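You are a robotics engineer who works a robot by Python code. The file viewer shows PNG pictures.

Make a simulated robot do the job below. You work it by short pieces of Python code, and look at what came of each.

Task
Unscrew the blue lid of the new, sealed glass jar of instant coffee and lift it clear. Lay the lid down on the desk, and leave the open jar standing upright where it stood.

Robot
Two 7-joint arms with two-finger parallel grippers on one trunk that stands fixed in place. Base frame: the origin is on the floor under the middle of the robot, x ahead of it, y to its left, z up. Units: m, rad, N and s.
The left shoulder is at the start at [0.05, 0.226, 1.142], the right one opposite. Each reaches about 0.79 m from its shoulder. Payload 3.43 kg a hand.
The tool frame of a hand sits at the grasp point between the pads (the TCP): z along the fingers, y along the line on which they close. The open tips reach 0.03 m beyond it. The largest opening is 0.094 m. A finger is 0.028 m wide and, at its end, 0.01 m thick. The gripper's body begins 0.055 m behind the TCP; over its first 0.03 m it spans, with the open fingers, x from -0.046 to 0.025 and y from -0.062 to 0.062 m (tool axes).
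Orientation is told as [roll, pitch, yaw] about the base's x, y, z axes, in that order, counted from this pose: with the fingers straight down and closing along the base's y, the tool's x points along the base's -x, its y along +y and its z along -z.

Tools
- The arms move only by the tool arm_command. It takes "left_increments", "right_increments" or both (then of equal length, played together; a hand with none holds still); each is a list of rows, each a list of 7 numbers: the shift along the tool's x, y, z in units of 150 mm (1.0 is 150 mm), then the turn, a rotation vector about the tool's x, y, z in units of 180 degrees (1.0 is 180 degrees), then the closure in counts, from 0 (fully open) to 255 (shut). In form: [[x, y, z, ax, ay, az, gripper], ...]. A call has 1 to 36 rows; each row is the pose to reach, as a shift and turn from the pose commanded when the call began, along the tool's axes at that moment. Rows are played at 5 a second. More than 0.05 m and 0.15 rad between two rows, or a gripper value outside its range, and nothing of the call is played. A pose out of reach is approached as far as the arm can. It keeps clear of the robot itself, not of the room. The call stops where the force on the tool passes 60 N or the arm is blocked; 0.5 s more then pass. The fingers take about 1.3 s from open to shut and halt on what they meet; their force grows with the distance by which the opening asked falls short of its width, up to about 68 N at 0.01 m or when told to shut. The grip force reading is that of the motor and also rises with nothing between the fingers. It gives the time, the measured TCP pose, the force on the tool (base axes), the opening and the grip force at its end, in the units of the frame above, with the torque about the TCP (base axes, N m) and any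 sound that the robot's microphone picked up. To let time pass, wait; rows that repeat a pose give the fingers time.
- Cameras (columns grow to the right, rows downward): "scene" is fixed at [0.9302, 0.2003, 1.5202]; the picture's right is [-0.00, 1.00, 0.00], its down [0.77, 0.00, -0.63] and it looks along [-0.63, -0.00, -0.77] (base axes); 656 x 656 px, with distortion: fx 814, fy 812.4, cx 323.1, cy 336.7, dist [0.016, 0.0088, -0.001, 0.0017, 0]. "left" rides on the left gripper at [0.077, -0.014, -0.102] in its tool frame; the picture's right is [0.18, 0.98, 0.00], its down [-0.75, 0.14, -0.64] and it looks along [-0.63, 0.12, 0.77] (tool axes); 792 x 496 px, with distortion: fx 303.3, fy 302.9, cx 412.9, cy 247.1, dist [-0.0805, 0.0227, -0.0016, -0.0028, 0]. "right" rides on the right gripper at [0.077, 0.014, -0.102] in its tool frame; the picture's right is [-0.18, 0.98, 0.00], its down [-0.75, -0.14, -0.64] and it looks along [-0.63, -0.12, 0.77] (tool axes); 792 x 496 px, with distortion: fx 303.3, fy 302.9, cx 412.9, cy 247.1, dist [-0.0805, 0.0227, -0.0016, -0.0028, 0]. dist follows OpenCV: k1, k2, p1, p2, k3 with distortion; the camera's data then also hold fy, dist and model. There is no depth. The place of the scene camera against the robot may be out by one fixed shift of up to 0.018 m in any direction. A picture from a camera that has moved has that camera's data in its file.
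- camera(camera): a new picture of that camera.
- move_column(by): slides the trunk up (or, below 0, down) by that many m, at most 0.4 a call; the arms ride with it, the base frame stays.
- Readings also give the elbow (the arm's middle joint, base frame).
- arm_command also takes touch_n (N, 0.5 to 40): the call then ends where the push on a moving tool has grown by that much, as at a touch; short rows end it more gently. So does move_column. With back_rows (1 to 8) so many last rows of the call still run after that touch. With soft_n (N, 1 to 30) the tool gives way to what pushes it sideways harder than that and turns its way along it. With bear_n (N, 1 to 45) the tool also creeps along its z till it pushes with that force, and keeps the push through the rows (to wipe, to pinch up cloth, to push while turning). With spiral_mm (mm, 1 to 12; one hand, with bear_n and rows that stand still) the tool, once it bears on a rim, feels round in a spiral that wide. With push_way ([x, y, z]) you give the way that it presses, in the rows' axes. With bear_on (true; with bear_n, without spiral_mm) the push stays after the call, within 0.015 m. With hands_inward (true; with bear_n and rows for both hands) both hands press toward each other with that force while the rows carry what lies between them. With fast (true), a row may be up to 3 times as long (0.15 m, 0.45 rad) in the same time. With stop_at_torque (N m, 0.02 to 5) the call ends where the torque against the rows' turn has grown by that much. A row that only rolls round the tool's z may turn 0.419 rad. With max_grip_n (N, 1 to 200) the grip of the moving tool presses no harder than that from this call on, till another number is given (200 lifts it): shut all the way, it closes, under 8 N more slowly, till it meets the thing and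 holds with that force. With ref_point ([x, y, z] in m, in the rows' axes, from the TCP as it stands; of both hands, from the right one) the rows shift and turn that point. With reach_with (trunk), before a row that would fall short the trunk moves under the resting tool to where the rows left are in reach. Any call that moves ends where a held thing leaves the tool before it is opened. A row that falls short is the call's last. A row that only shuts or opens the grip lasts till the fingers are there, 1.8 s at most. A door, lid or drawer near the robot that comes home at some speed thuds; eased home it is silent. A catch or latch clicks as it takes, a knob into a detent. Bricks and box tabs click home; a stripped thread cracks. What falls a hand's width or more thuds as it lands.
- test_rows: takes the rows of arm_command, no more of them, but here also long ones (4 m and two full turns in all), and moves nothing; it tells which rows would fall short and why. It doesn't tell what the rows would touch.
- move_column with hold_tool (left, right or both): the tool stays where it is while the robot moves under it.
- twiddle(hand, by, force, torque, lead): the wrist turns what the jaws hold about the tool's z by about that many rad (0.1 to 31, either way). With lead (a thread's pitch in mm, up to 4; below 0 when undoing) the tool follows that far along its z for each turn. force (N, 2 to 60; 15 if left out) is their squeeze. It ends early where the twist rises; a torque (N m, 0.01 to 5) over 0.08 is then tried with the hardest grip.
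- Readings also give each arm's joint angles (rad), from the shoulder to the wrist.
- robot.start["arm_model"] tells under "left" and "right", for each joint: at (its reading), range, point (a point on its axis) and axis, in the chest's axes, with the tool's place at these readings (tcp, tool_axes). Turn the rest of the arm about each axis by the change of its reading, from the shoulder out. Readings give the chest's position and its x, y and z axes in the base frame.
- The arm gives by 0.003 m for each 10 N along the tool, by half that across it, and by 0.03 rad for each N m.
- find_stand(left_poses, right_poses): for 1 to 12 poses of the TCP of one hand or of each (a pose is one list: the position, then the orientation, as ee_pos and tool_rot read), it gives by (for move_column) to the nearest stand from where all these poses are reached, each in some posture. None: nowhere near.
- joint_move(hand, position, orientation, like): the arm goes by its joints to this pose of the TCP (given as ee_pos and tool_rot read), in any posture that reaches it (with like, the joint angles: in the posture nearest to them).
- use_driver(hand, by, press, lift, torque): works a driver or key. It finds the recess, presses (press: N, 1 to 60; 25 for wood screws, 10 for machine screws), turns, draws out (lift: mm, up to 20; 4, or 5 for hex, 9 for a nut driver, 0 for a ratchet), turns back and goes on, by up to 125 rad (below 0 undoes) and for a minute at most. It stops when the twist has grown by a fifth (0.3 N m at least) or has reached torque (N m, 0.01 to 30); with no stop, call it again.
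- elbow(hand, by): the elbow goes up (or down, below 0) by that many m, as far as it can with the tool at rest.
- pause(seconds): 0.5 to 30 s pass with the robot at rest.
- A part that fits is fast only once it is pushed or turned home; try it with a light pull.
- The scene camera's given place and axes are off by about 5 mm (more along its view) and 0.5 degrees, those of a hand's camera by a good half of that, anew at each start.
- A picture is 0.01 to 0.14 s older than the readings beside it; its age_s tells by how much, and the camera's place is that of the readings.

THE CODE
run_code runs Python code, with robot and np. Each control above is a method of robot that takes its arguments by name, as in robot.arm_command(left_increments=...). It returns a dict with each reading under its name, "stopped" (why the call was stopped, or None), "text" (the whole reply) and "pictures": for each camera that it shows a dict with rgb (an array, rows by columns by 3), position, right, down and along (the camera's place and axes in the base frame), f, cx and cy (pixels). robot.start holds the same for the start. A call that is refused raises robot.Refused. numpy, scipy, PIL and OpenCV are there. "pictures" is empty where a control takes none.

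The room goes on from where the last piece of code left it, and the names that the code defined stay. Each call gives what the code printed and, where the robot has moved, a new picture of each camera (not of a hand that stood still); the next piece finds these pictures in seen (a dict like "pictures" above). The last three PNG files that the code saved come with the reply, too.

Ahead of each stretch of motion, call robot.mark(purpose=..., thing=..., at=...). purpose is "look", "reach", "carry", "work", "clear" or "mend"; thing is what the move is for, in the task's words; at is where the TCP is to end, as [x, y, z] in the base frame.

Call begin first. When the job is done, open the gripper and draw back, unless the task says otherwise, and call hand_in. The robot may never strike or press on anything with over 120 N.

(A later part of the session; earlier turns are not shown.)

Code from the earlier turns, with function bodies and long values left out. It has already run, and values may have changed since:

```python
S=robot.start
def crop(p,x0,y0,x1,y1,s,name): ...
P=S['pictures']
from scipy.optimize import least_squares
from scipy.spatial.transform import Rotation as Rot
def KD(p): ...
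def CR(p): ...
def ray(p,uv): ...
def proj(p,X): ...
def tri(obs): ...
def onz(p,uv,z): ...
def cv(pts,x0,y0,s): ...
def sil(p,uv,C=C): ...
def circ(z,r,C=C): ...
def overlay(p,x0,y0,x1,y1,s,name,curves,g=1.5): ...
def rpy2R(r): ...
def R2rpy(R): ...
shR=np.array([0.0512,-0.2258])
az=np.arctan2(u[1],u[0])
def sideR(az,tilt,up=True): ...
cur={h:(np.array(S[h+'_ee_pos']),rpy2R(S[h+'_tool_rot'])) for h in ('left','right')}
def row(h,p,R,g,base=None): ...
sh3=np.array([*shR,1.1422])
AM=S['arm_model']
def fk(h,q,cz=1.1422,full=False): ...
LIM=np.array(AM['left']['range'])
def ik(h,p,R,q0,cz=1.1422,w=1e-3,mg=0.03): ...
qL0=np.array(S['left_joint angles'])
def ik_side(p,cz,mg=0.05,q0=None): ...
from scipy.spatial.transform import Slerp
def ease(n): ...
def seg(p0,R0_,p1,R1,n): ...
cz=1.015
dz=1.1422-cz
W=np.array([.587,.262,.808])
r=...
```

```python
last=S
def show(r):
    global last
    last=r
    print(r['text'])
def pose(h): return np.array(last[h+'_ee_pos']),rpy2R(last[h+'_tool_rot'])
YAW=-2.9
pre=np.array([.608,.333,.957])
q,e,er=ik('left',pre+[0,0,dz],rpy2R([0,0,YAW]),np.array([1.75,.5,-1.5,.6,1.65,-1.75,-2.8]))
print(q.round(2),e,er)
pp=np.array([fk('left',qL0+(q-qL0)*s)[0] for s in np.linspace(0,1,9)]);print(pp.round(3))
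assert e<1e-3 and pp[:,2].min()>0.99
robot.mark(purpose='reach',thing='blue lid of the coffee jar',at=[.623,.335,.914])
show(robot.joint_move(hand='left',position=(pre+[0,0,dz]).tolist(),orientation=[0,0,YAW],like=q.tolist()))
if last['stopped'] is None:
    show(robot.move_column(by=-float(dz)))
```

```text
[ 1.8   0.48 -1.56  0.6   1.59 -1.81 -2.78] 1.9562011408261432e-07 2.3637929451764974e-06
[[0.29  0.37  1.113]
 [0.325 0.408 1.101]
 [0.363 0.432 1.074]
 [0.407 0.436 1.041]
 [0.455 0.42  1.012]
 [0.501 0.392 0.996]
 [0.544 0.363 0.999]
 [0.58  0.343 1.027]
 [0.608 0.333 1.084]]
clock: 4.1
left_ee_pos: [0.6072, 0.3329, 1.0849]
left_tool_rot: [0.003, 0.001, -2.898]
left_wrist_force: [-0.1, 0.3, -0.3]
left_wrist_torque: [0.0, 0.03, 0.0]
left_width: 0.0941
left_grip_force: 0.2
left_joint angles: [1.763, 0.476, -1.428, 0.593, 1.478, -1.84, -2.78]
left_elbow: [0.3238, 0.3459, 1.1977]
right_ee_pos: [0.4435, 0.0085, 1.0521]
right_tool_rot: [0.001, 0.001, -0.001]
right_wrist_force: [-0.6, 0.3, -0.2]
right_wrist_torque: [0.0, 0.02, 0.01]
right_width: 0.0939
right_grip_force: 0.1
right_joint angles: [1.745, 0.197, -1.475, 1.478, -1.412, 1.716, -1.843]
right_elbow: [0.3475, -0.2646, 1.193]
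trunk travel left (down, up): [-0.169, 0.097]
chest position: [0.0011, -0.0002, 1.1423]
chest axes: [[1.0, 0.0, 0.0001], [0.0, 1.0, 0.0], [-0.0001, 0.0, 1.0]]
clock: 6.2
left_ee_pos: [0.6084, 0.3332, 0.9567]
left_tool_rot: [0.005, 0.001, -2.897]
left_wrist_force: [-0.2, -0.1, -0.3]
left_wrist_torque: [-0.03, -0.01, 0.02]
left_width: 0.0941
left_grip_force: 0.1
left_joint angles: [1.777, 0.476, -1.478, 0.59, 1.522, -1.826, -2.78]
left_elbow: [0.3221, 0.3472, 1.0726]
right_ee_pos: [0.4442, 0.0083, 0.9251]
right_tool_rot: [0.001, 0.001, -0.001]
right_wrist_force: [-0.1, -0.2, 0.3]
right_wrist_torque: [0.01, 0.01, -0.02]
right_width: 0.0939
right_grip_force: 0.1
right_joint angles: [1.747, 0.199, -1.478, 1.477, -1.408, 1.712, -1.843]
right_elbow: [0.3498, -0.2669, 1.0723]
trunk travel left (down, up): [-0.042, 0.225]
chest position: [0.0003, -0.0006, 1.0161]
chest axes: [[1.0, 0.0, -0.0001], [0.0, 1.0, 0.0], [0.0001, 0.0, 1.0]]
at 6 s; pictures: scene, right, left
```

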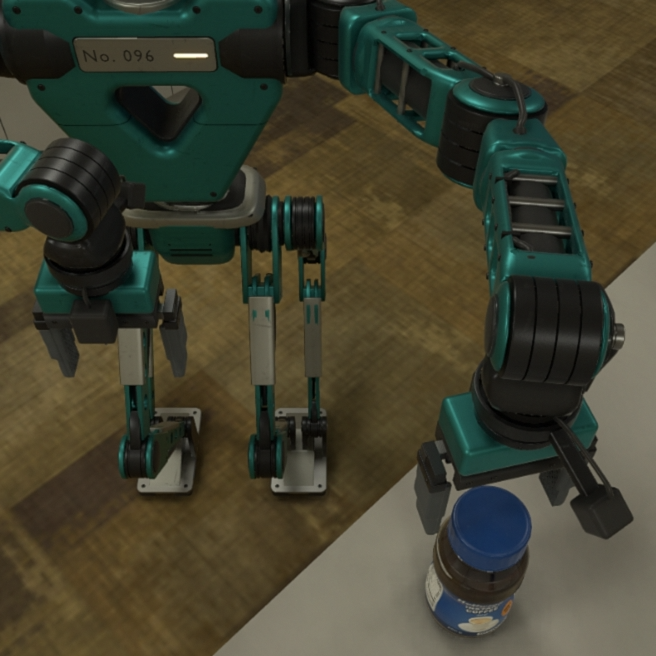

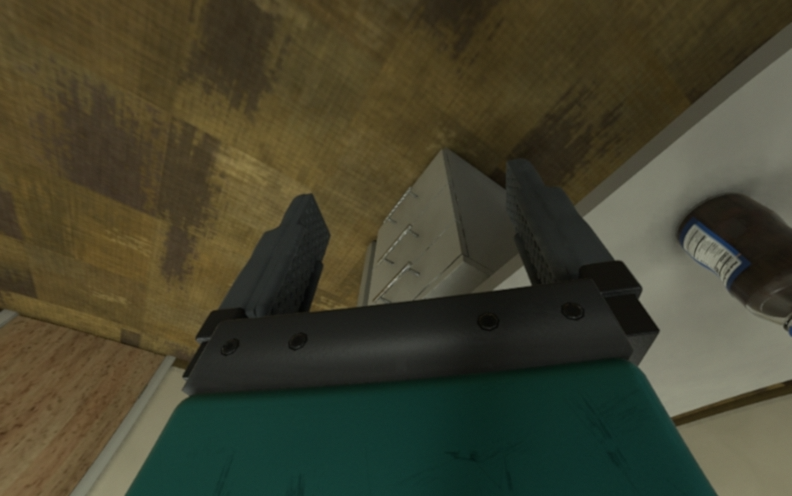

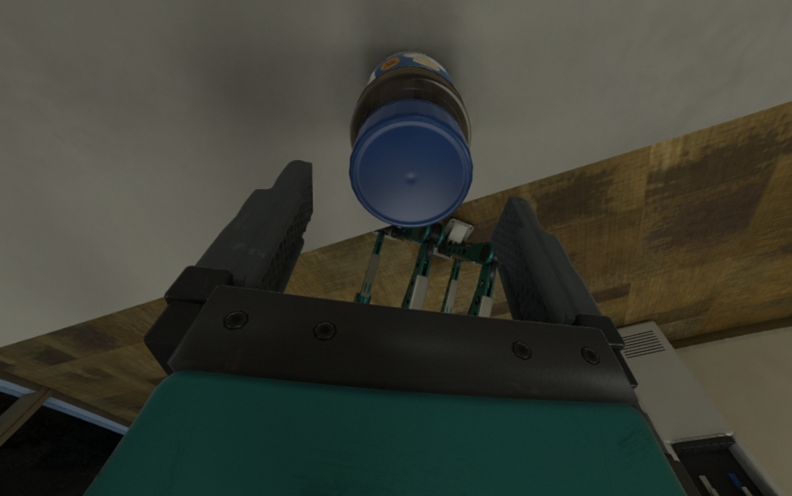

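```python
P1=dict(seen)
crop(P1['left'],330,40,490,240,5,'a.png')
for z in (.9,.905,.91,.915): print(z,onz(P1['left'],[411,178.5],z))
print(tri([(P1['left'],[411,178.5]),(P['right'],cv([683,545],600,130,5))]))
for z in (.735,.74,.745,.75):
    print(z,[(X.round(3).tolist(),round(X[0]+X[1],3)) for X in np.r_[onz(P1['left'],[[0,347],[310,250],[480,198],[791,101]],z),onz(P1['right'],[[585,216],[790,47]],z)]])
RR=sideR(0.88,0.15)
preR=W-RR[:,2]*.095
path=seg(*pose('right'),preR,RR,20)+seg(preR,RR,W+RR[:,2]*.005,RR,6)
print(robot.test_rows(right_increments=[row('right',p,B,0,pose('right')) for p,B in path])['text'])
RL=rpy2R([0,0,YAW])
path=seg(*pose('left'),[.624,.335,.914],RL,5)+seg([.624,.335,.914],RL,[.587,.262,.924],rpy2R([0,0,YAW-.38]),6)
print(robot.test_rows(left_increments=[row('left',p,B,0,pose('left')) for p,B in path])['text'])
```

```text
0.9 [[0.60656168 0.33160154 0.9       ]]
0.905 [[0.60891027 0.3326682  0.905     ]]
0.91 [[0.61125887 0.33373486 0.91      ]]
0.915 [[0.61360746 0.33480152 0.915     ]]
(array([0.61460491, 0.33327958, 0.91389143]), [np.float64(0.0019506595651185238), np.float64(0.0019506595651185739)])
0.735 [([-0.172, 0.918, 0.735], np.float64(0.745)), ([0.369, 0.381, 0.735], np.float64(0.75)), ([0.541, 0.208, 0.735], np.float64(0.748)), ([0.782, -0.032, 0.735], np.float64(0.751)), ([0.597, 0.186, 0.735], np.float64(0.783)), ([0.45, 0.331, 0.735], np.float64(0.781))]
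0.74 [([-0.159, 0.909, 0.74], np.float64(0.75)), ([0.374, 0.38, 0.74], np.float64(0.754)), ([0.543, 0.21, 0.74], np.float64(0.753)), ([0.781, -0.025, 0.74], np.float64(0.755)), ([0.593, 0.184, 0.74], np.float64(0.776)), ([0.448, 0.326, 0.74], np.float64(0.774))]
0.745 [([-0.146, 0.901, 0.745], np.float64(0.755)), ([0.379, 0.38, 0.745], np.float64(0.759)), ([0.545, 0.213, 0.745], np.float64(0.758)), ([0.779, -0.019, 0.745], np.float64(0.76)), ([0.589, 0.181, 0.745], np.float64(0.77)), ([0.447, 0.321, 0.745], np.float64(0.768))]
0.75 [([-0.133, 0.892, 0.75], np.float64(0.759)), ([0.383, 0.38, 0.75], np.float64(0.763)), ([0.547, 0.215, 0.75], np.float64(0.762)), ([0.778, -0.013, 0.75], np.float64(0.765)), ([0.585, 0.178, 0.75], np.float64(0.763)), ([0.446, 0.315, 0.75], np.float64(0.761))]
every row is in reach
every row is in reach
at 6 s; pictures: scene, a.png
```

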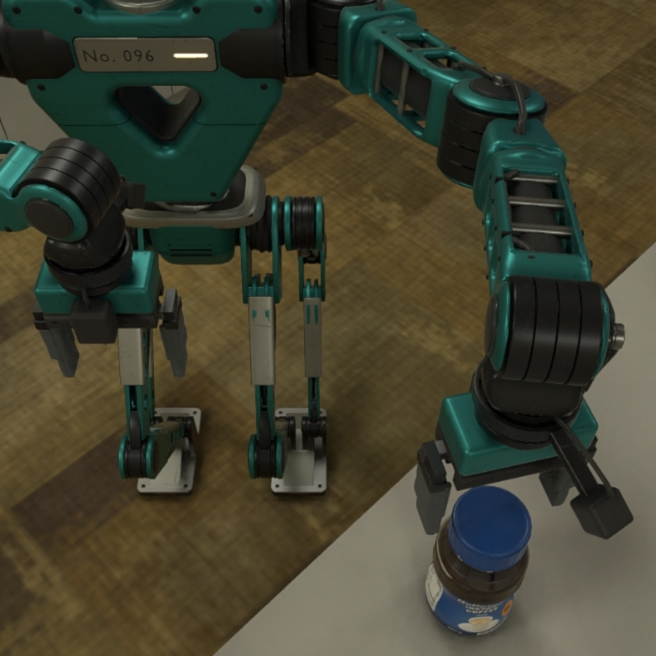

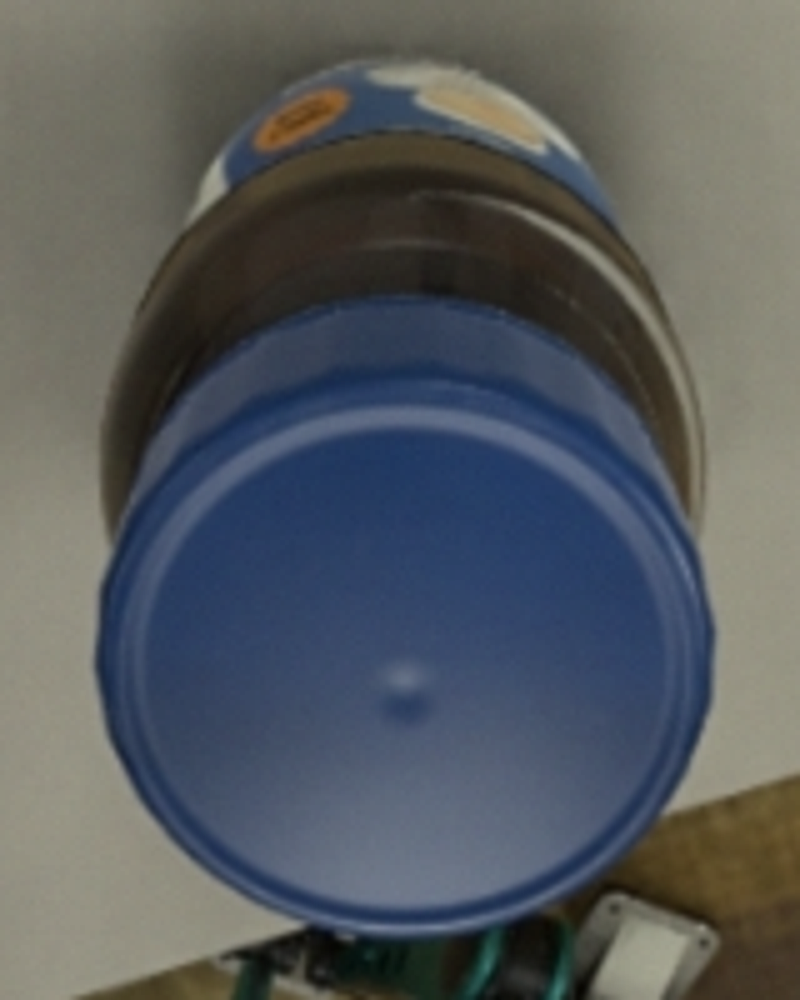

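```python
W=np.array([.586,.263,.815])
RR=sideR(0.88,0.12)
preR=W-RR[:,2]*.095
cmd={'left':pose('left'),'right':pose('right')}
def nrows(p0,Ra,p1,Rb,v=.035,w=.11):
    return max(2,int(np.ceil(1.33*max(np.linalg.norm(np.array(p1)-p0)/v,Rot.from_matrix(Ra.T@Rb).magnitude()/w))))
def play(h,path,g,**kw):
    gs=g if hasattr(g,'__len__') else [g]*len(path)
    rows=[row(h,p,B,gg,cmd[h]) for (p,B),gg in zip(path,gs)]
    r=robot.arm_command(**{h+'_increments':rows},**kw)
    show(r)
    cmd[h]=path[-1] if r['stopped'] is None else pose(h)
    return r
n=nrows(*cmd['right'],preR,RR,w=.14);print(n)
robot.mark(purpose='reach',thing='glass jar (to hold it while the lid is unscrewed)',at=W.tolist())
r=play('right',seg(*cmd['right'],preR,RR,n),0)
print(preR,R2rpy(RR))
```

```text
24
clock: 11.4
left_ee_pos: [0.6084, 0.3332, 0.9562]
left_tool_rot: [0.005, 0.001, -2.897]
left_wrist_force: [-0.7, 0.6, 0.2]
left_wrist_torque: [0.02, 0.01, 0.0]
left_width: 0.0941
left_grip_force: 0.1
left_joint angles: [1.777, 0.476, -1.478, 0.59, 1.522, -1.826, -2.78]
left_elbow: [0.3212, 0.3489, 1.0747]
right_ee_pos: [0.5249, 0.1902, 0.8249]
right_tool_rot: [0.014, 1.452, -2.242]
right_wrist_force: [0.2, 0.4, -0.6]
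right_wrist_torque: [0.02, -0.03, 0.04]
right_width: 0.0939
right_grip_force: 0.1
right_joint angles: [0.585, -0.112, -0.848, 1.436, -2.841, 0.449, 0.075]
right_elbow: [0.2278, -0.1766, 0.7736]
right joints allow a turn about the tool's z of: [0.524, -3.142]
trunk travel left (down, up): [-0.042, 0.225]
chest position: [0.0002, -0.0003, 1.0147]
chest axes: [[1.0, 0.0, 0.0], [0.0, 1.0, 0.0], [0.0, 0.0, 1.0]]
[0.52590593 0.19030636 0.82637266] [ 0.          1.45079633 -2.26159265]
at 11 s; pictures: scene, right
```

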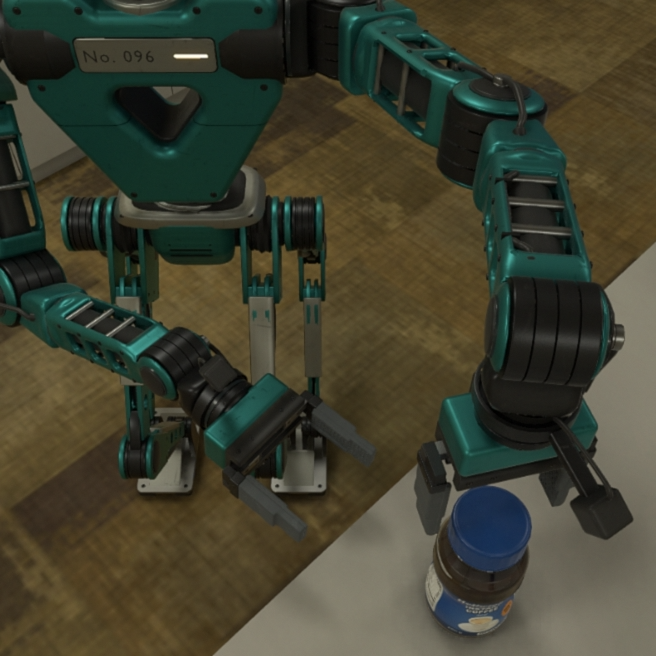

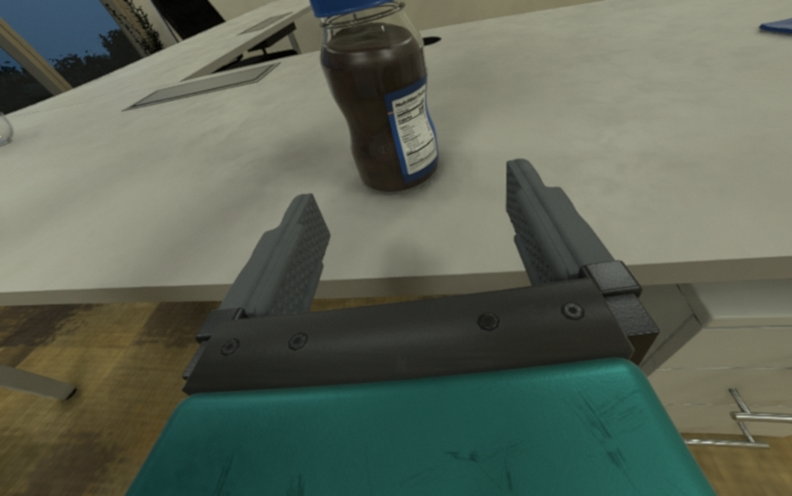

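```python
P2=dict(seen)
C=np.array([.613,.334])
cs=[circ(.914,.029,C),circ(.911,.0315,C),circ(.888,.0315,C),circ(.855,.0395,C),circ(.815,.035,C),circ(.775,.0395,C),circ(.75,.035,C)]
overlay(P2['right'],290,0,470,210,5,'a.png',cs,1.8)
overlay(P1['left'],330,40,490,240,5,'b.png',cs,1.8)
crop(P2['right'],290,0,470,210,5,'c.png')
for z in (.745,.75,.755):
    print(z,[(X.round(3).tolist(),round(X[0]+X[1],3)) for X in onz(P2['right'],[[0,292],[340,279],[500,274],[790,260]],z)])
path=seg(preR,RR,W+RR[:,2]*.005,RR,6)
print(robot.test_rows(right_increments=[row('right',p,B,0,cmd['right']) for p,B in path])['text'])
```

```text
0.745 [([0.234, 0.543, 0.745], np.float64(0.777)), ([0.502, 0.27, 0.745], np.float64(0.772)), ([0.582, 0.186, 0.745], np.float64(0.768)), ([0.702, 0.062, 0.745], np.float64(0.764))]
0.75 [([0.241, 0.53, 0.75], np.float64(0.771)), ([0.502, 0.265, 0.75], np.float64(0.767)), ([0.579, 0.184, 0.75], np.float64(0.763)), ([0.695, 0.064, 0.75], np.float64(0.759))]
0.755 [([0.248, 0.517, 0.755], np.float64(0.765)), ([0.501, 0.26, 0.755], np.float64(0.761)), ([0.576, 0.182, 0.755], np.float64(0.757)), ([0.689, 0.065, 0.755], np.float64(0.754))]
right hand would fall short: row 6 (row 6: the arm would meet the robot's body; short by 0.009 m and 0.0 rad; another posture of the arm reaches the last pose; with reach_with the robot looks for a place from which the rows are in reach)
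at 11 s; pictures: scene, a.png, b.png, c.png
```

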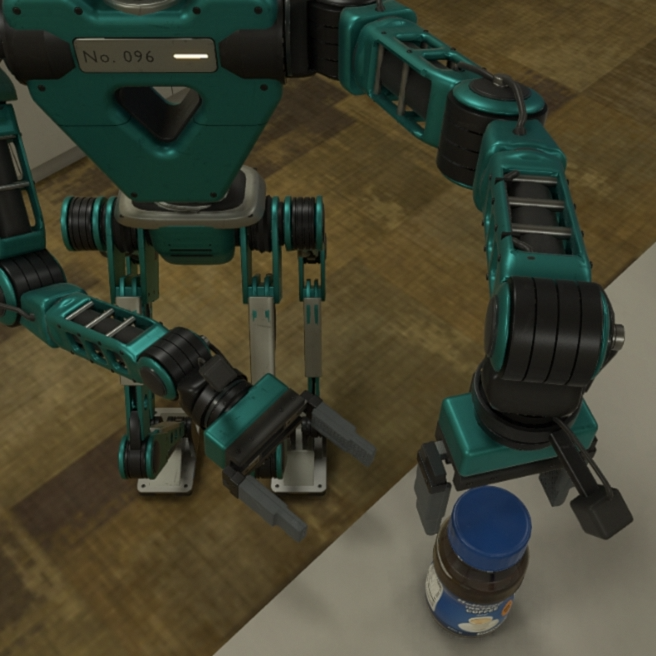

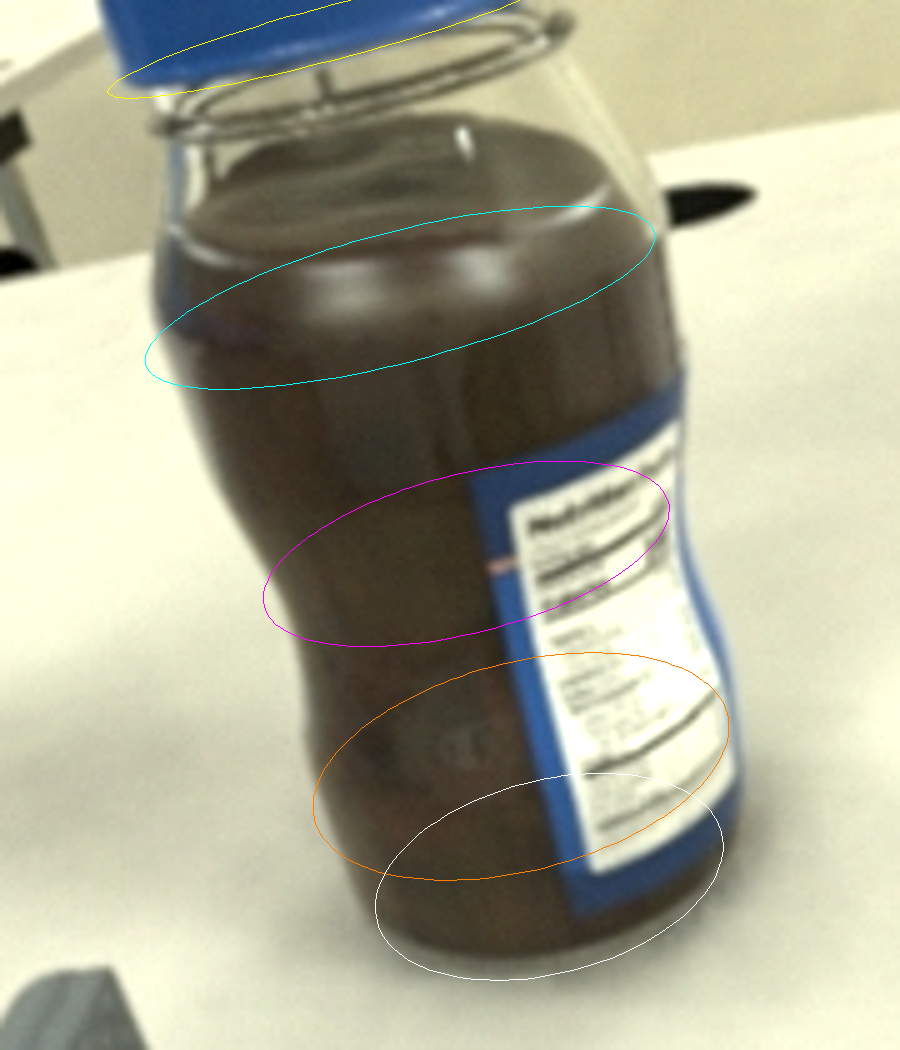

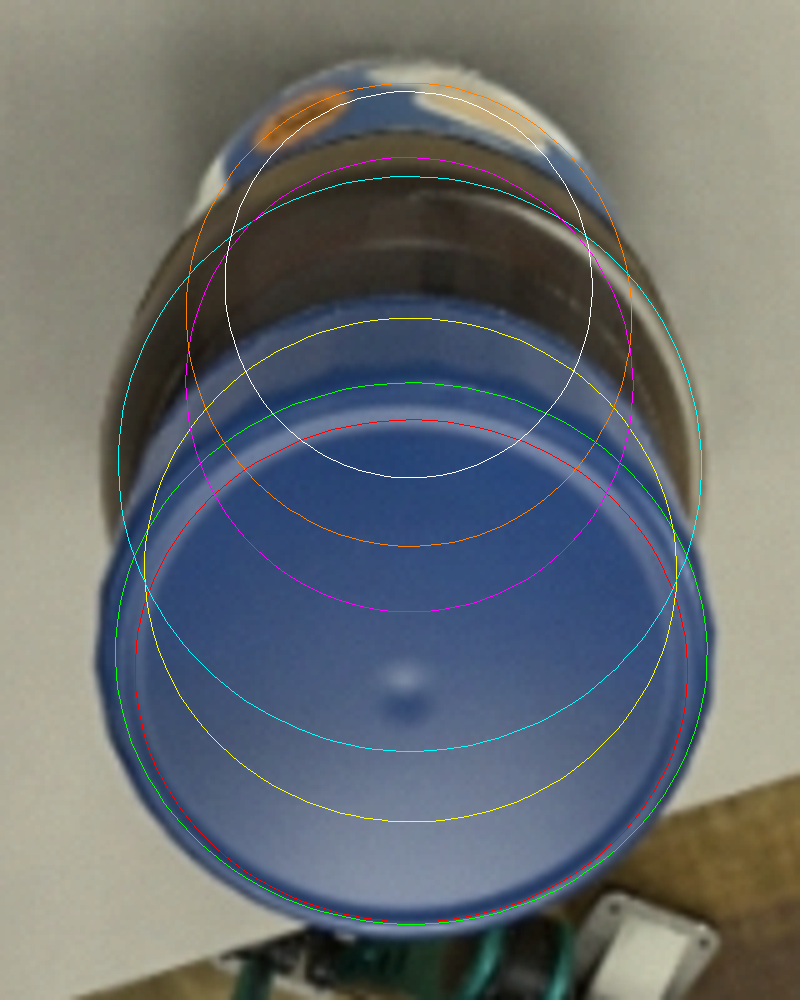

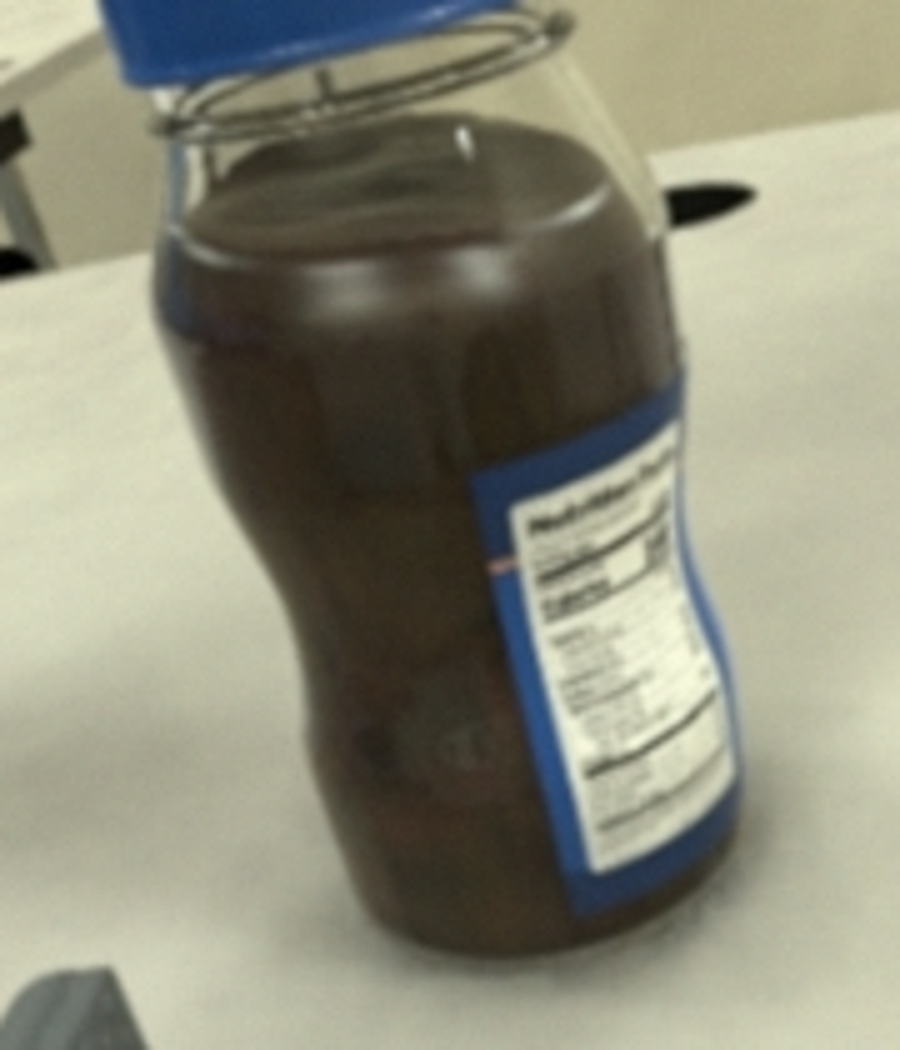

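```python
lt=cv([[97,660],[110,560],[160,485],[240,415],[330,378],[420,368],[520,388],[610,440],[680,530],[714,640],[690,760],[630,850],[540,912],[420,940],[290,915],[180,840],[115,745]],330,40,5)
lb=cv([[165,410],[220,355],[300,312],[400,294],[500,310],[580,355],[640,425]],330,40,5)
rb=cv([[135,86],[200,78],[300,56],[400,33],[490,10]],290,0,5)
sl=cv([[152,290],[205,450],[305,730],[345,860]],290,0,5); sr=cv([[668,230],[686,370],[735,690],[744,780]],290,0,5)
def f(x):
    c=x[:2];zt,zb,r,rb_=x[2:6]
    o=[np.linalg.norm(onz(P1['left'],lt,zt-.002)[:,:2]-c,axis=1)-r,
       np.linalg.norm(onz(P1['left'],lb,zb)[:,:2]-c,axis=1)-r,
       2*(onz(P1['left'],[410.6,178],zt)[0,:2]-c)]
    a=np.linspace(1.08+np.pi/2,1.08+1.5*np.pi,900)
    U=proj(P2['right'],np.c_[c[0]+r*np.cos(a),c[1]+r*np.sin(a),np.full(900,zb)])
    k=np.argsort(U[:,0])
    o.append((np.interp(rb[:,0],U[k,0],U[k,1])-rb[:,1])*.0007)
    o.append(np.abs(sil(P2['right'],np.r_[sl,sr],c)[:,0])-rb_)
    return np.concatenate(o)
res=least_squares(f,[.614,.334,.916,.89,.032,.0405],x_scale=.01);print(res.x.round(4),np.std(res.fun))
C=res.x[:2]
print(sil(P2['right'],cv([[152,290],[180,385],[205,450],[245,520],[280,595],[300,665],[305,730],[345,860],[668,230],[686,370],[684,450],[686,520],[705,590],[735,690],[744,780]],290,0,5),C))
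for Wt in ([.586,.263,.812],[.583,.26,.812],[.58,.258,.812],[.59,.25,.812],[.595,.25,.812],[.60,.245,.812],[.60,.24,.812]):
  for a,t in ((.88,.12),(.92,.15),(.88,.2)):
    path=seg(preR,RR,Wt,sideR(a,t),7)
    print(Wt,round((Wt[0]+Wt[1]-.763)/2**.5,3),a,t,robot.test_rows(right_increments=[row('right',p,B,0,cmd['right']) for p,B in path])['text'][:140])
```

```text
[0.6151 0.3356 0.9184 0.8886 0.0318 0.0388] 0.0009697674742573917
[[ 0.0361  0.8636]
 [ 0.0369  0.8504]
 [ 0.0367  0.8406]
 [ 0.0344  0.8286]
 [ 0.0331  0.8154]
 [ 0.0338  0.8029]
 [ 0.0367  0.7916]
 [ 0.038   0.7646]
 [-0.041   0.8546]
 [-0.0406  0.8346]
 [-0.0383  0.8225]
 [-0.0369  0.811 ]
 [-0.0383  0.7985]
 [-0.041   0.7792]
 [-0.0403  0.7606]]
[0.586, 0.263, 0.812] 0.061 0.88 0.12 right hand would fall short: row 7 (row 7: the arm would meet the robot's body; short by 0.004 m and 0.0 rad; another posture of the arm rea
[0.586, 0.263, 0.812] 0.061 0.92 0.15 every row is in reach
[0.586, 0.263, 0.812] 0.061 0.88 0.2 right hand would fall short: row 7 (row 7: the arm would meet the robot's body; short by 0.005 m and 0.0 rad; another posture of the arm rea
[0.583, 0.26, 0.812] 0.057 0.88 0.12 every row is in reach
[0.583, 0.26, 0.812] 0.057 0.92 0.15 every row is in reach
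[0.583, 0.26, 0.812] 0.057 0.88 0.2 every row is in reach
[0.58, 0.258, 0.812] 0.053 0.88 0.12 every row is in reach
[0.58, 0.258, 0.812] 0.053 0.92 0.15 every row is in reach
[0.58, 0.258, 0.812] 0.053 0.88 0.2 every row is in reach
[0.59, 0.25, 0.812] 0.054 0.88 0.12 every row is in reach
[0.59, 0.25, 0.812] 0.054 0.92 0.15 every row is in reach
[0.59, 0.25, 0.812] 0.054 0.88 0.2 every row is in reach
[0.595, 0.25, 0.812] 0.058 0.88 0.12 every row is in reach
[0.595, 0.25, 0.812] 0.058 0.92 0.15 every row is in reach
[0.595, 0.25, 0.812] 0.058 0.88 0.2 every row is in reach
[0.6, 0.245, 0.812] 0.058 0.88 0.12 every row is in reach
[0.6, 0.245, 0.812] 0.058 0.92 0.15 every row is in reach
[0.6, 0.245, 0.812] 0.058 0.88 0.2 every row is in reach
[0.6, 0.24, 0.812] 0.054 0.88 0.12 every row is in reach
[0.6, 0.24, 0.812] 0.054 0.92 0.15 every row is in reach
[0.6, 0.24, 0.812] 0.054 0.88 0.2 every row is in reach
at 11 s; pictures: scene
```

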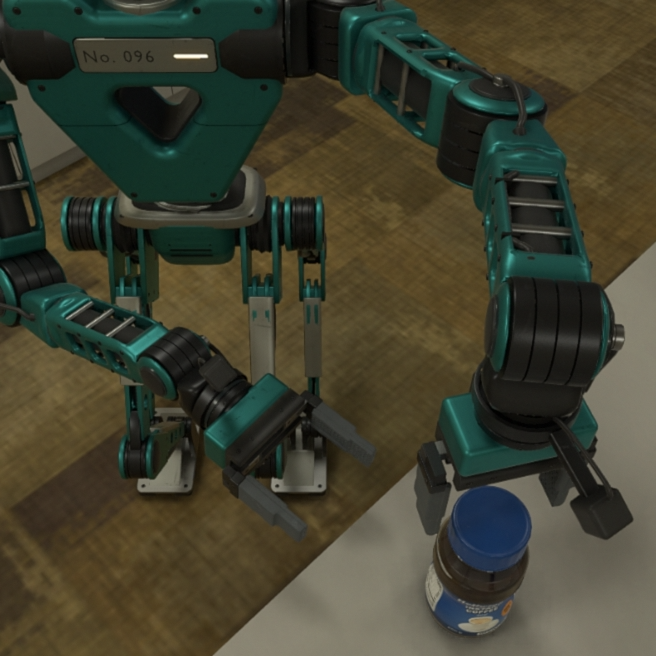

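```python
G=np.array([.6155,.335,.922])
robot.mark(purpose='reach',thing='blue lid of the coffee jar',at=G.tolist())
r=play('left',seg(*cmd['left'],G,RL,4),0)
p=robot.camera(camera='left')['pictures']['left']
tp,tR=pose('left')
def tool(pts,h):
    tp,tR=pose(h); return tp+np.array(pts)@tR.T
fing=lambda h,w:[tool([[.014,s*w,-.03],[.014,s*w,.01],[.007,s*w,.03],[-.007,s*w,.03],[-.014,s*w,.01],[-.014,s*w,-.03]],h) for s in (1,-1)]
overlay(p,270,90,570,330,4,'a.png',fing('left',.047)+[circ(.9164,.0318,G),circ(.8886,.0318,G),circ(.9184,.001,G)],1.8)
overlay(P2['right'],250,130,570,330,3,'b.png',fing('right',.047),1.8)
```

```text
clock: 12.5
left_ee_pos: [0.6149, 0.3346, 0.9223]
left_tool_rot: [-0.003, 0.003, -2.905]
left_wrist_force: [-0.2, 0.8, 0.1]
left_wrist_torque: [-0.01, -0.01, 0.02]
left_width: 0.0941
left_grip_force: 0.1
left_joint angles: [1.714, 0.478, -1.473, 0.595, 1.503, -1.766, -2.791]
left_elbow: [0.3241, 0.351, 1.0567]
right_ee_pos: [0.5249, 0.1901, 0.8249]
right_tool_rot: [0.027, 1.451, -2.229]
right_wrist_force: [-0.4, -0.4, 0.2]
right_wrist_torque: [-0.01, -0.01, -0.02]
right_width: 0.0939
right_grip_force: 0.1
right_joint angles: [0.585, -0.112, -0.848, 1.436, -2.841, 0.449, 0.073]
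right_elbow: [0.2278, -0.1766, 0.7736]
left joints allow a turn about the tool's z of: [0.175, -5.76]
trunk travel left (down, up): [-0.042, 0.225]
chest position: [0.0002, -0.0003, 1.0147]
chest axes: [[1.0, 0.0, 0.0], [0.0, 1.0, 0.0001], [0.0, -0.0001, 1.0]]
at 12 s; pictures: scene, left, a.png, b.png
```

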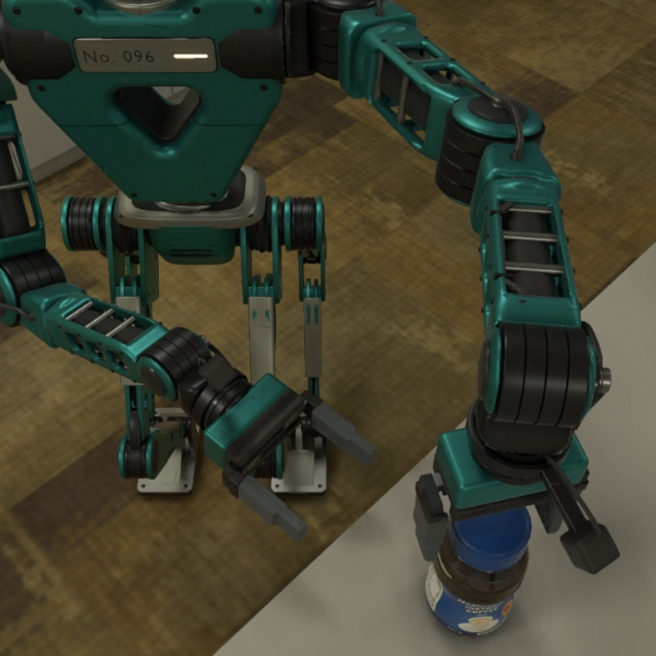

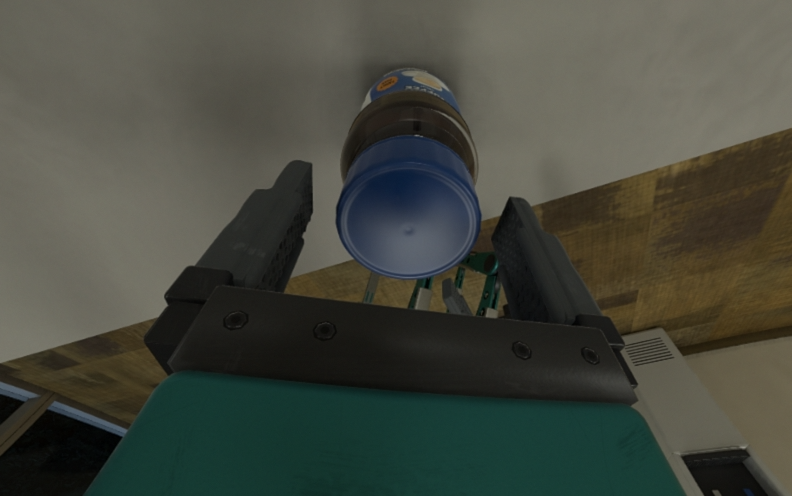

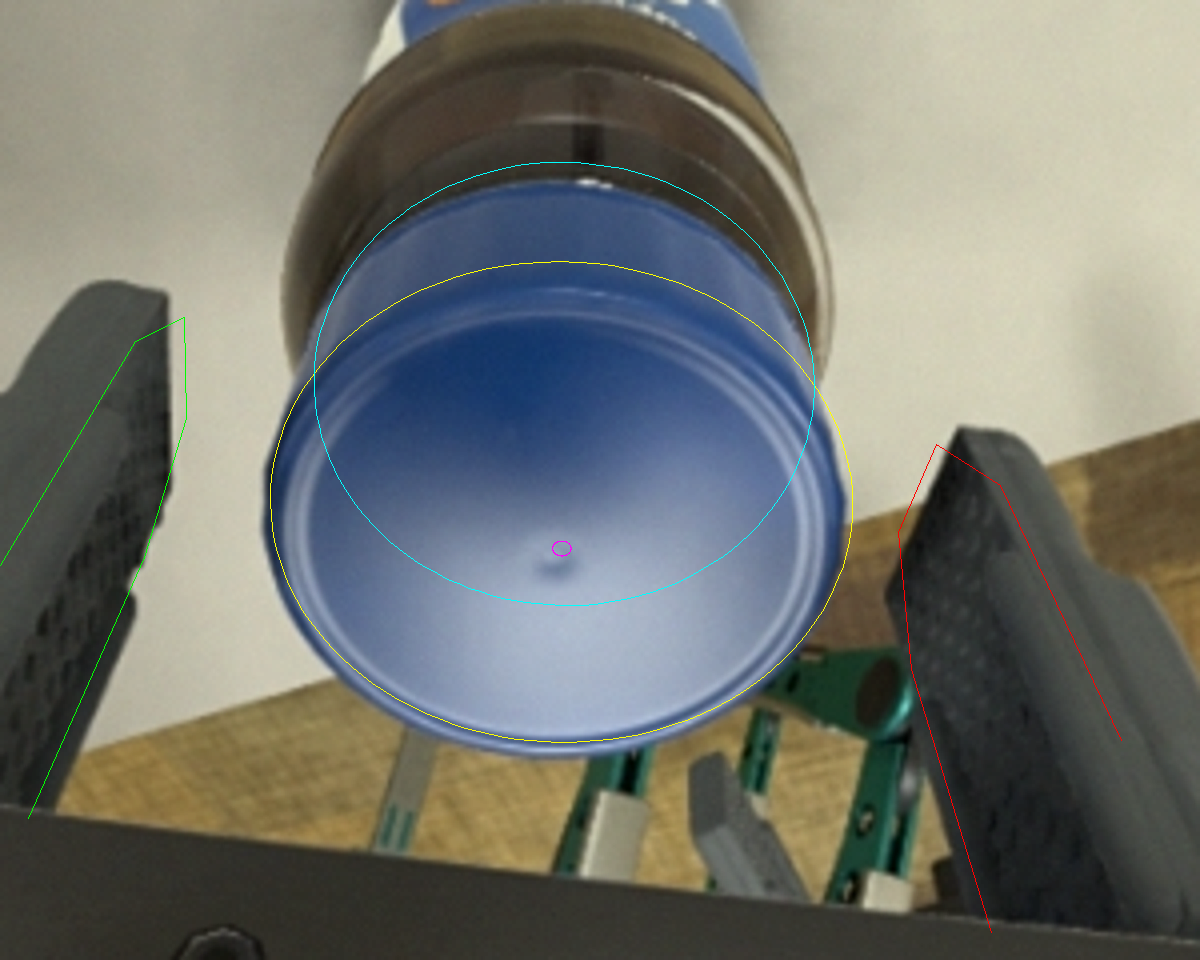

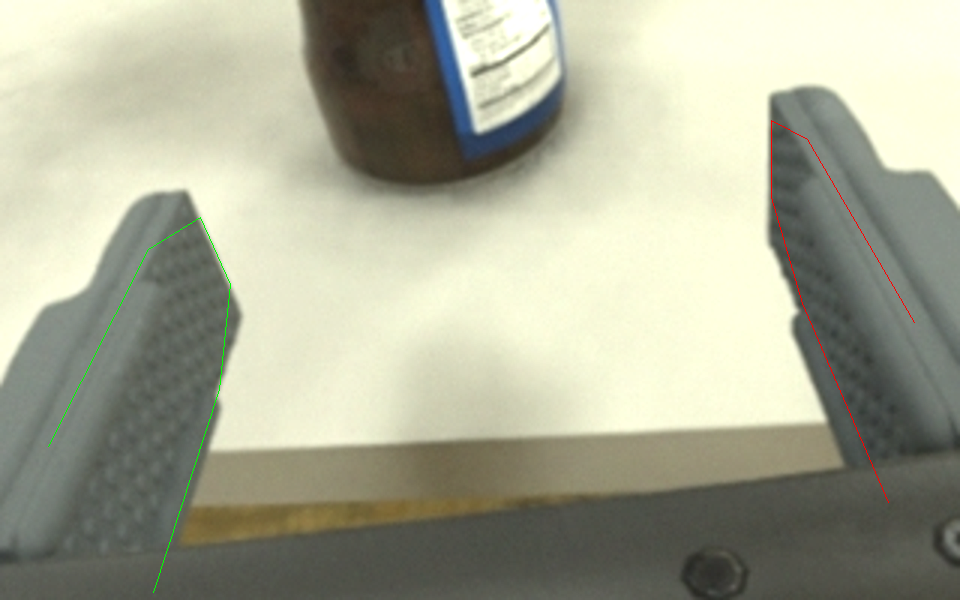

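```python
P3=dict(seen);p=P3['left']
print(tri([(P1['left'],[410.6,178]),(p,cv([553,560],270,90,4))]))
tp,tR=pose('left')
X=onz(p,cv([[167,293],[171,487],[958,428],[886,598]],270,90,4),tp[2]-.03);print(((X-tp)@tR).round(4),((X-tp)@tR).mean(0))
lt3=cv([[263,520],[285,600],[350,685],[450,743],[560,760],[680,735],[780,660],[835,570],[845,500],[825,425],[790,380],[690,300],[560,272],[420,300],[310,390],[270,460]],270,90,4)
lb3=cv([[345,295],[400,235],[480,195],[560,183],[650,195],[730,240],[785,305]],270,90,4)
def cfit(X):
    X=X[:,:2];r=least_squares(lambda q:np.linalg.norm(X-q[:2],axis=1)-q[2],[*C,.03]);return r.x.round(4),np.std(r.fun).round(4)
for z in (.909,.912,.915,.918):
    print(z,cfit(onz(p,lt3,z)),cfit(onz(P1['left'],lt,z)))
for z in (.886,.889,.892,.895):
    print(z,cfit(onz(p,lb3,z)),cfit(onz(P1['left'],lb,z)))
# right camera check by its own finger corners
tp,tR=pose('right');pr=P2['right']
d=ray(pr,cv([[187,191],[241,317],[771,96],[769,240]],250,130,3))@tR;o=(pr['position']-tp)@tR
X=o+d*((.03-o[2])/d[:,2])[:,None];print(X.round(4),X.mean(0))
```

```text
(array([0.61914429, 0.33747779, 0.92641597]), [np.float64(4.506731217913217e-05), np.float64(4.506731217916446e-05)])
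[[ 0.0097 -0.049   0.0302]
 [-0.0179 -0.0491  0.0301]
 [ 0.0098  0.0489  0.0299]
 [-0.018   0.0493  0.0298]] [-4.11854530e-03 -5.08174031e-06  2.99879295e-02]
0.909 (array([0.6083, 0.3329, 0.0345]), np.float64(0.0005)) (array([0.6115, 0.3338, 0.0334]), np.float64(0.0003))
0.912 (array([0.6103, 0.3337, 0.0336]), np.float64(0.0005)) (array([0.6129, 0.3345, 0.0328]), np.float64(0.0003))
0.915 (array([0.6123, 0.3345, 0.0327]), np.float64(0.0005)) (array([0.6143, 0.3351, 0.0321]), np.float64(0.0003))
0.918 (array([0.6144, 0.3354, 0.0318]), np.float64(0.0005)) (array([0.6157, 0.3357, 0.0314]), np.float64(0.0003))
0.886 (array([0.612 , 0.3335, 0.0324]), np.float64(0.0001)) (array([0.6123, 0.335 , 0.0337]), np.float64(0.0001))
0.889 (array([0.6136, 0.3342, 0.0317]), np.float64(0.0001)) (array([0.6135, 0.3355, 0.0331]), np.float64(0.0001))
0.892 (array([0.6152, 0.3349, 0.031 ]), np.float64(0.0001)) (array([0.6147, 0.3361, 0.0325]), np.float64(0.0001))
0.895 (array([0.6168, 0.3355, 0.0303]), np.float64(0.0001)) (array([0.6159, 0.3366, 0.0319]), np.float64(0.0001))
[[ 0.0121 -0.0472  0.03  ]
 [-0.0144 -0.0477  0.03  ]
 [ 0.011   0.0471  0.03  ]
 [-0.0155  0.0468  0.03  ]] [-0.00169462 -0.00027524  0.03      ]
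at 12 s; pictures: none, as the robot has not moved
```

```python
G=np.array([.6174,.3357,.9215])
robot.mark(purpose='reach',thing='blue lid of the coffee jar',at=G.tolist())
r=play('left',[(G,RL),(G,RL)],[40,255])
HOME=pose('left')
```

```text
clock: 13.8
left_ee_pos: [0.6172, 0.3359, 0.9221]
left_tool_rot: [-0.001, 0.003, -2.905]
left_wrist_force: [-0.3, 0.3, -0.8]
left_wrist_torque: [-0.03, -0.02, -0.03]
left_width: 0.0636
left_grip_force: 68.2
left_joint angles: [1.714, 0.466, -1.471, 0.567, 1.499, -1.766, -2.806]
left_elbow: [0.3288, 0.3483, 1.056]
right_ee_pos: [0.5249, 0.1902, 0.8249]
right_tool_rot: [0.029, 1.451, -2.229]
right_wrist_force: [-0.6, 0.4, 0.3]
right_wrist_torque: [0.0, 0.01, -0.05]
right_width: 0.0939
right_grip_force: 0.0
right_joint angles: [0.585, -0.112, -0.848, 1.436, -2.841, 0.447, 0.073]
right_elbow: [0.2278, -0.1766, 0.7736]
left joints allow a turn about the tool's z of: [0.175, -5.76]
trunk travel left (down, up): [-0.042, 0.225]
chest position: [0.0002, -0.0003, 1.0147]
chest axes: [[1.0, 0.0, 0.0], [0.0, 1.0, 0.0], [0.0, 0.0, 1.0]]
at 14 s; pictures: scene, left
```

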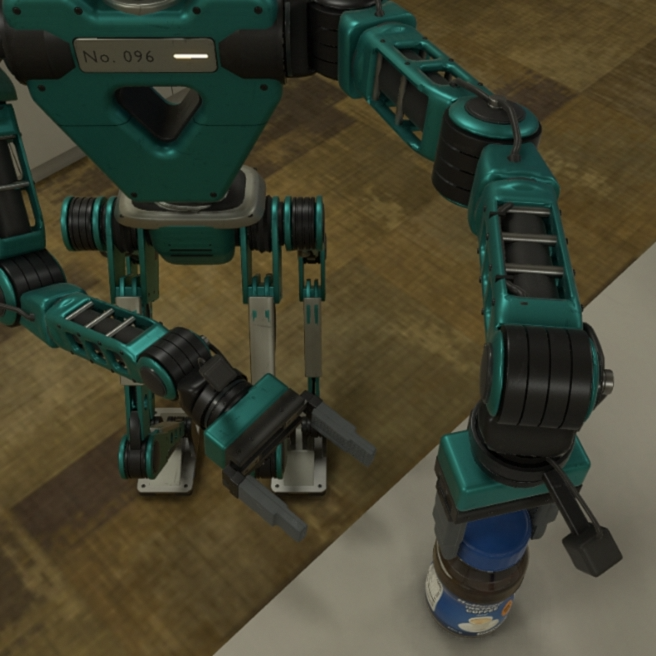

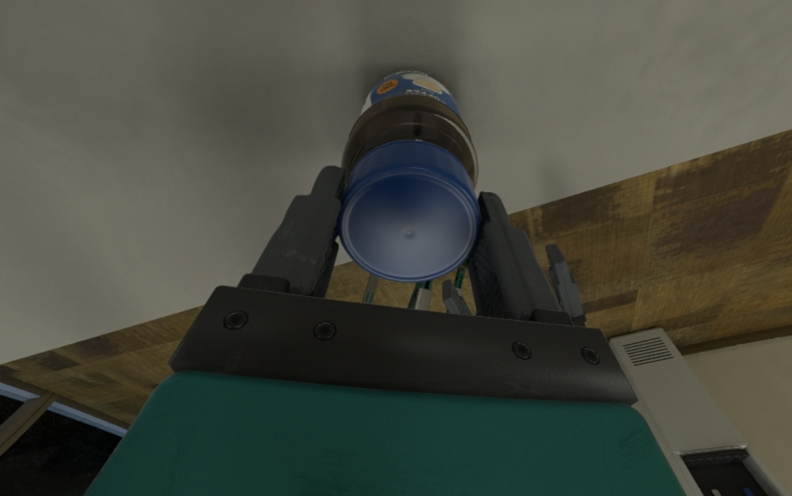

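```python
P4=dict(seen)
crop(P4['left'],290,120,540,310,5,'a.png')
crop(P4['scene'],400,470,590,656,5,'b.png')
W=np.array([.588,.261])
RLW=rpy2R([0,0,YAW-.38])
def arc(p0,Ra,p1,Rb,h,n):
    out=[];sl=Slerp([0,1],Rot.from_matrix([Ra,Rb]))
    for i in range(1,n+1):
        t=i/n;s=t**3*(10-15*t+6*t*t)
        out.append((p0+(p1-p0)*s+np.array([0,0,h*max(np.sin(np.pi*t),0)**.7]),sl(min(s,1)).as_matrix()))
    return out
path=arc(G,RL,np.array([*W,.9235]),RLW,.015,10)
print(np.array([p for p,_ in path]).round(4))
print(robot.test_rows(left_increments=[row('left',p,B,255,cmd['left']) for p,B in path])['text'])
```

```text
[[0.6171 0.3351 0.9281]
 [0.6157 0.3314 0.932 ]
 [0.6126 0.3235 0.9348]
 [0.6081 0.312  0.9366]
 [0.6027 0.2984 0.9375]
 [0.5973 0.2847 0.9373]
 [0.5928 0.2732 0.9361]
 [0.5897 0.2653 0.9337]
 [0.5883 0.2616 0.9301]
 [0.588  0.261  0.9235]]
every row is in reach
at 14 s; pictures: scene, a.png, b.png
```

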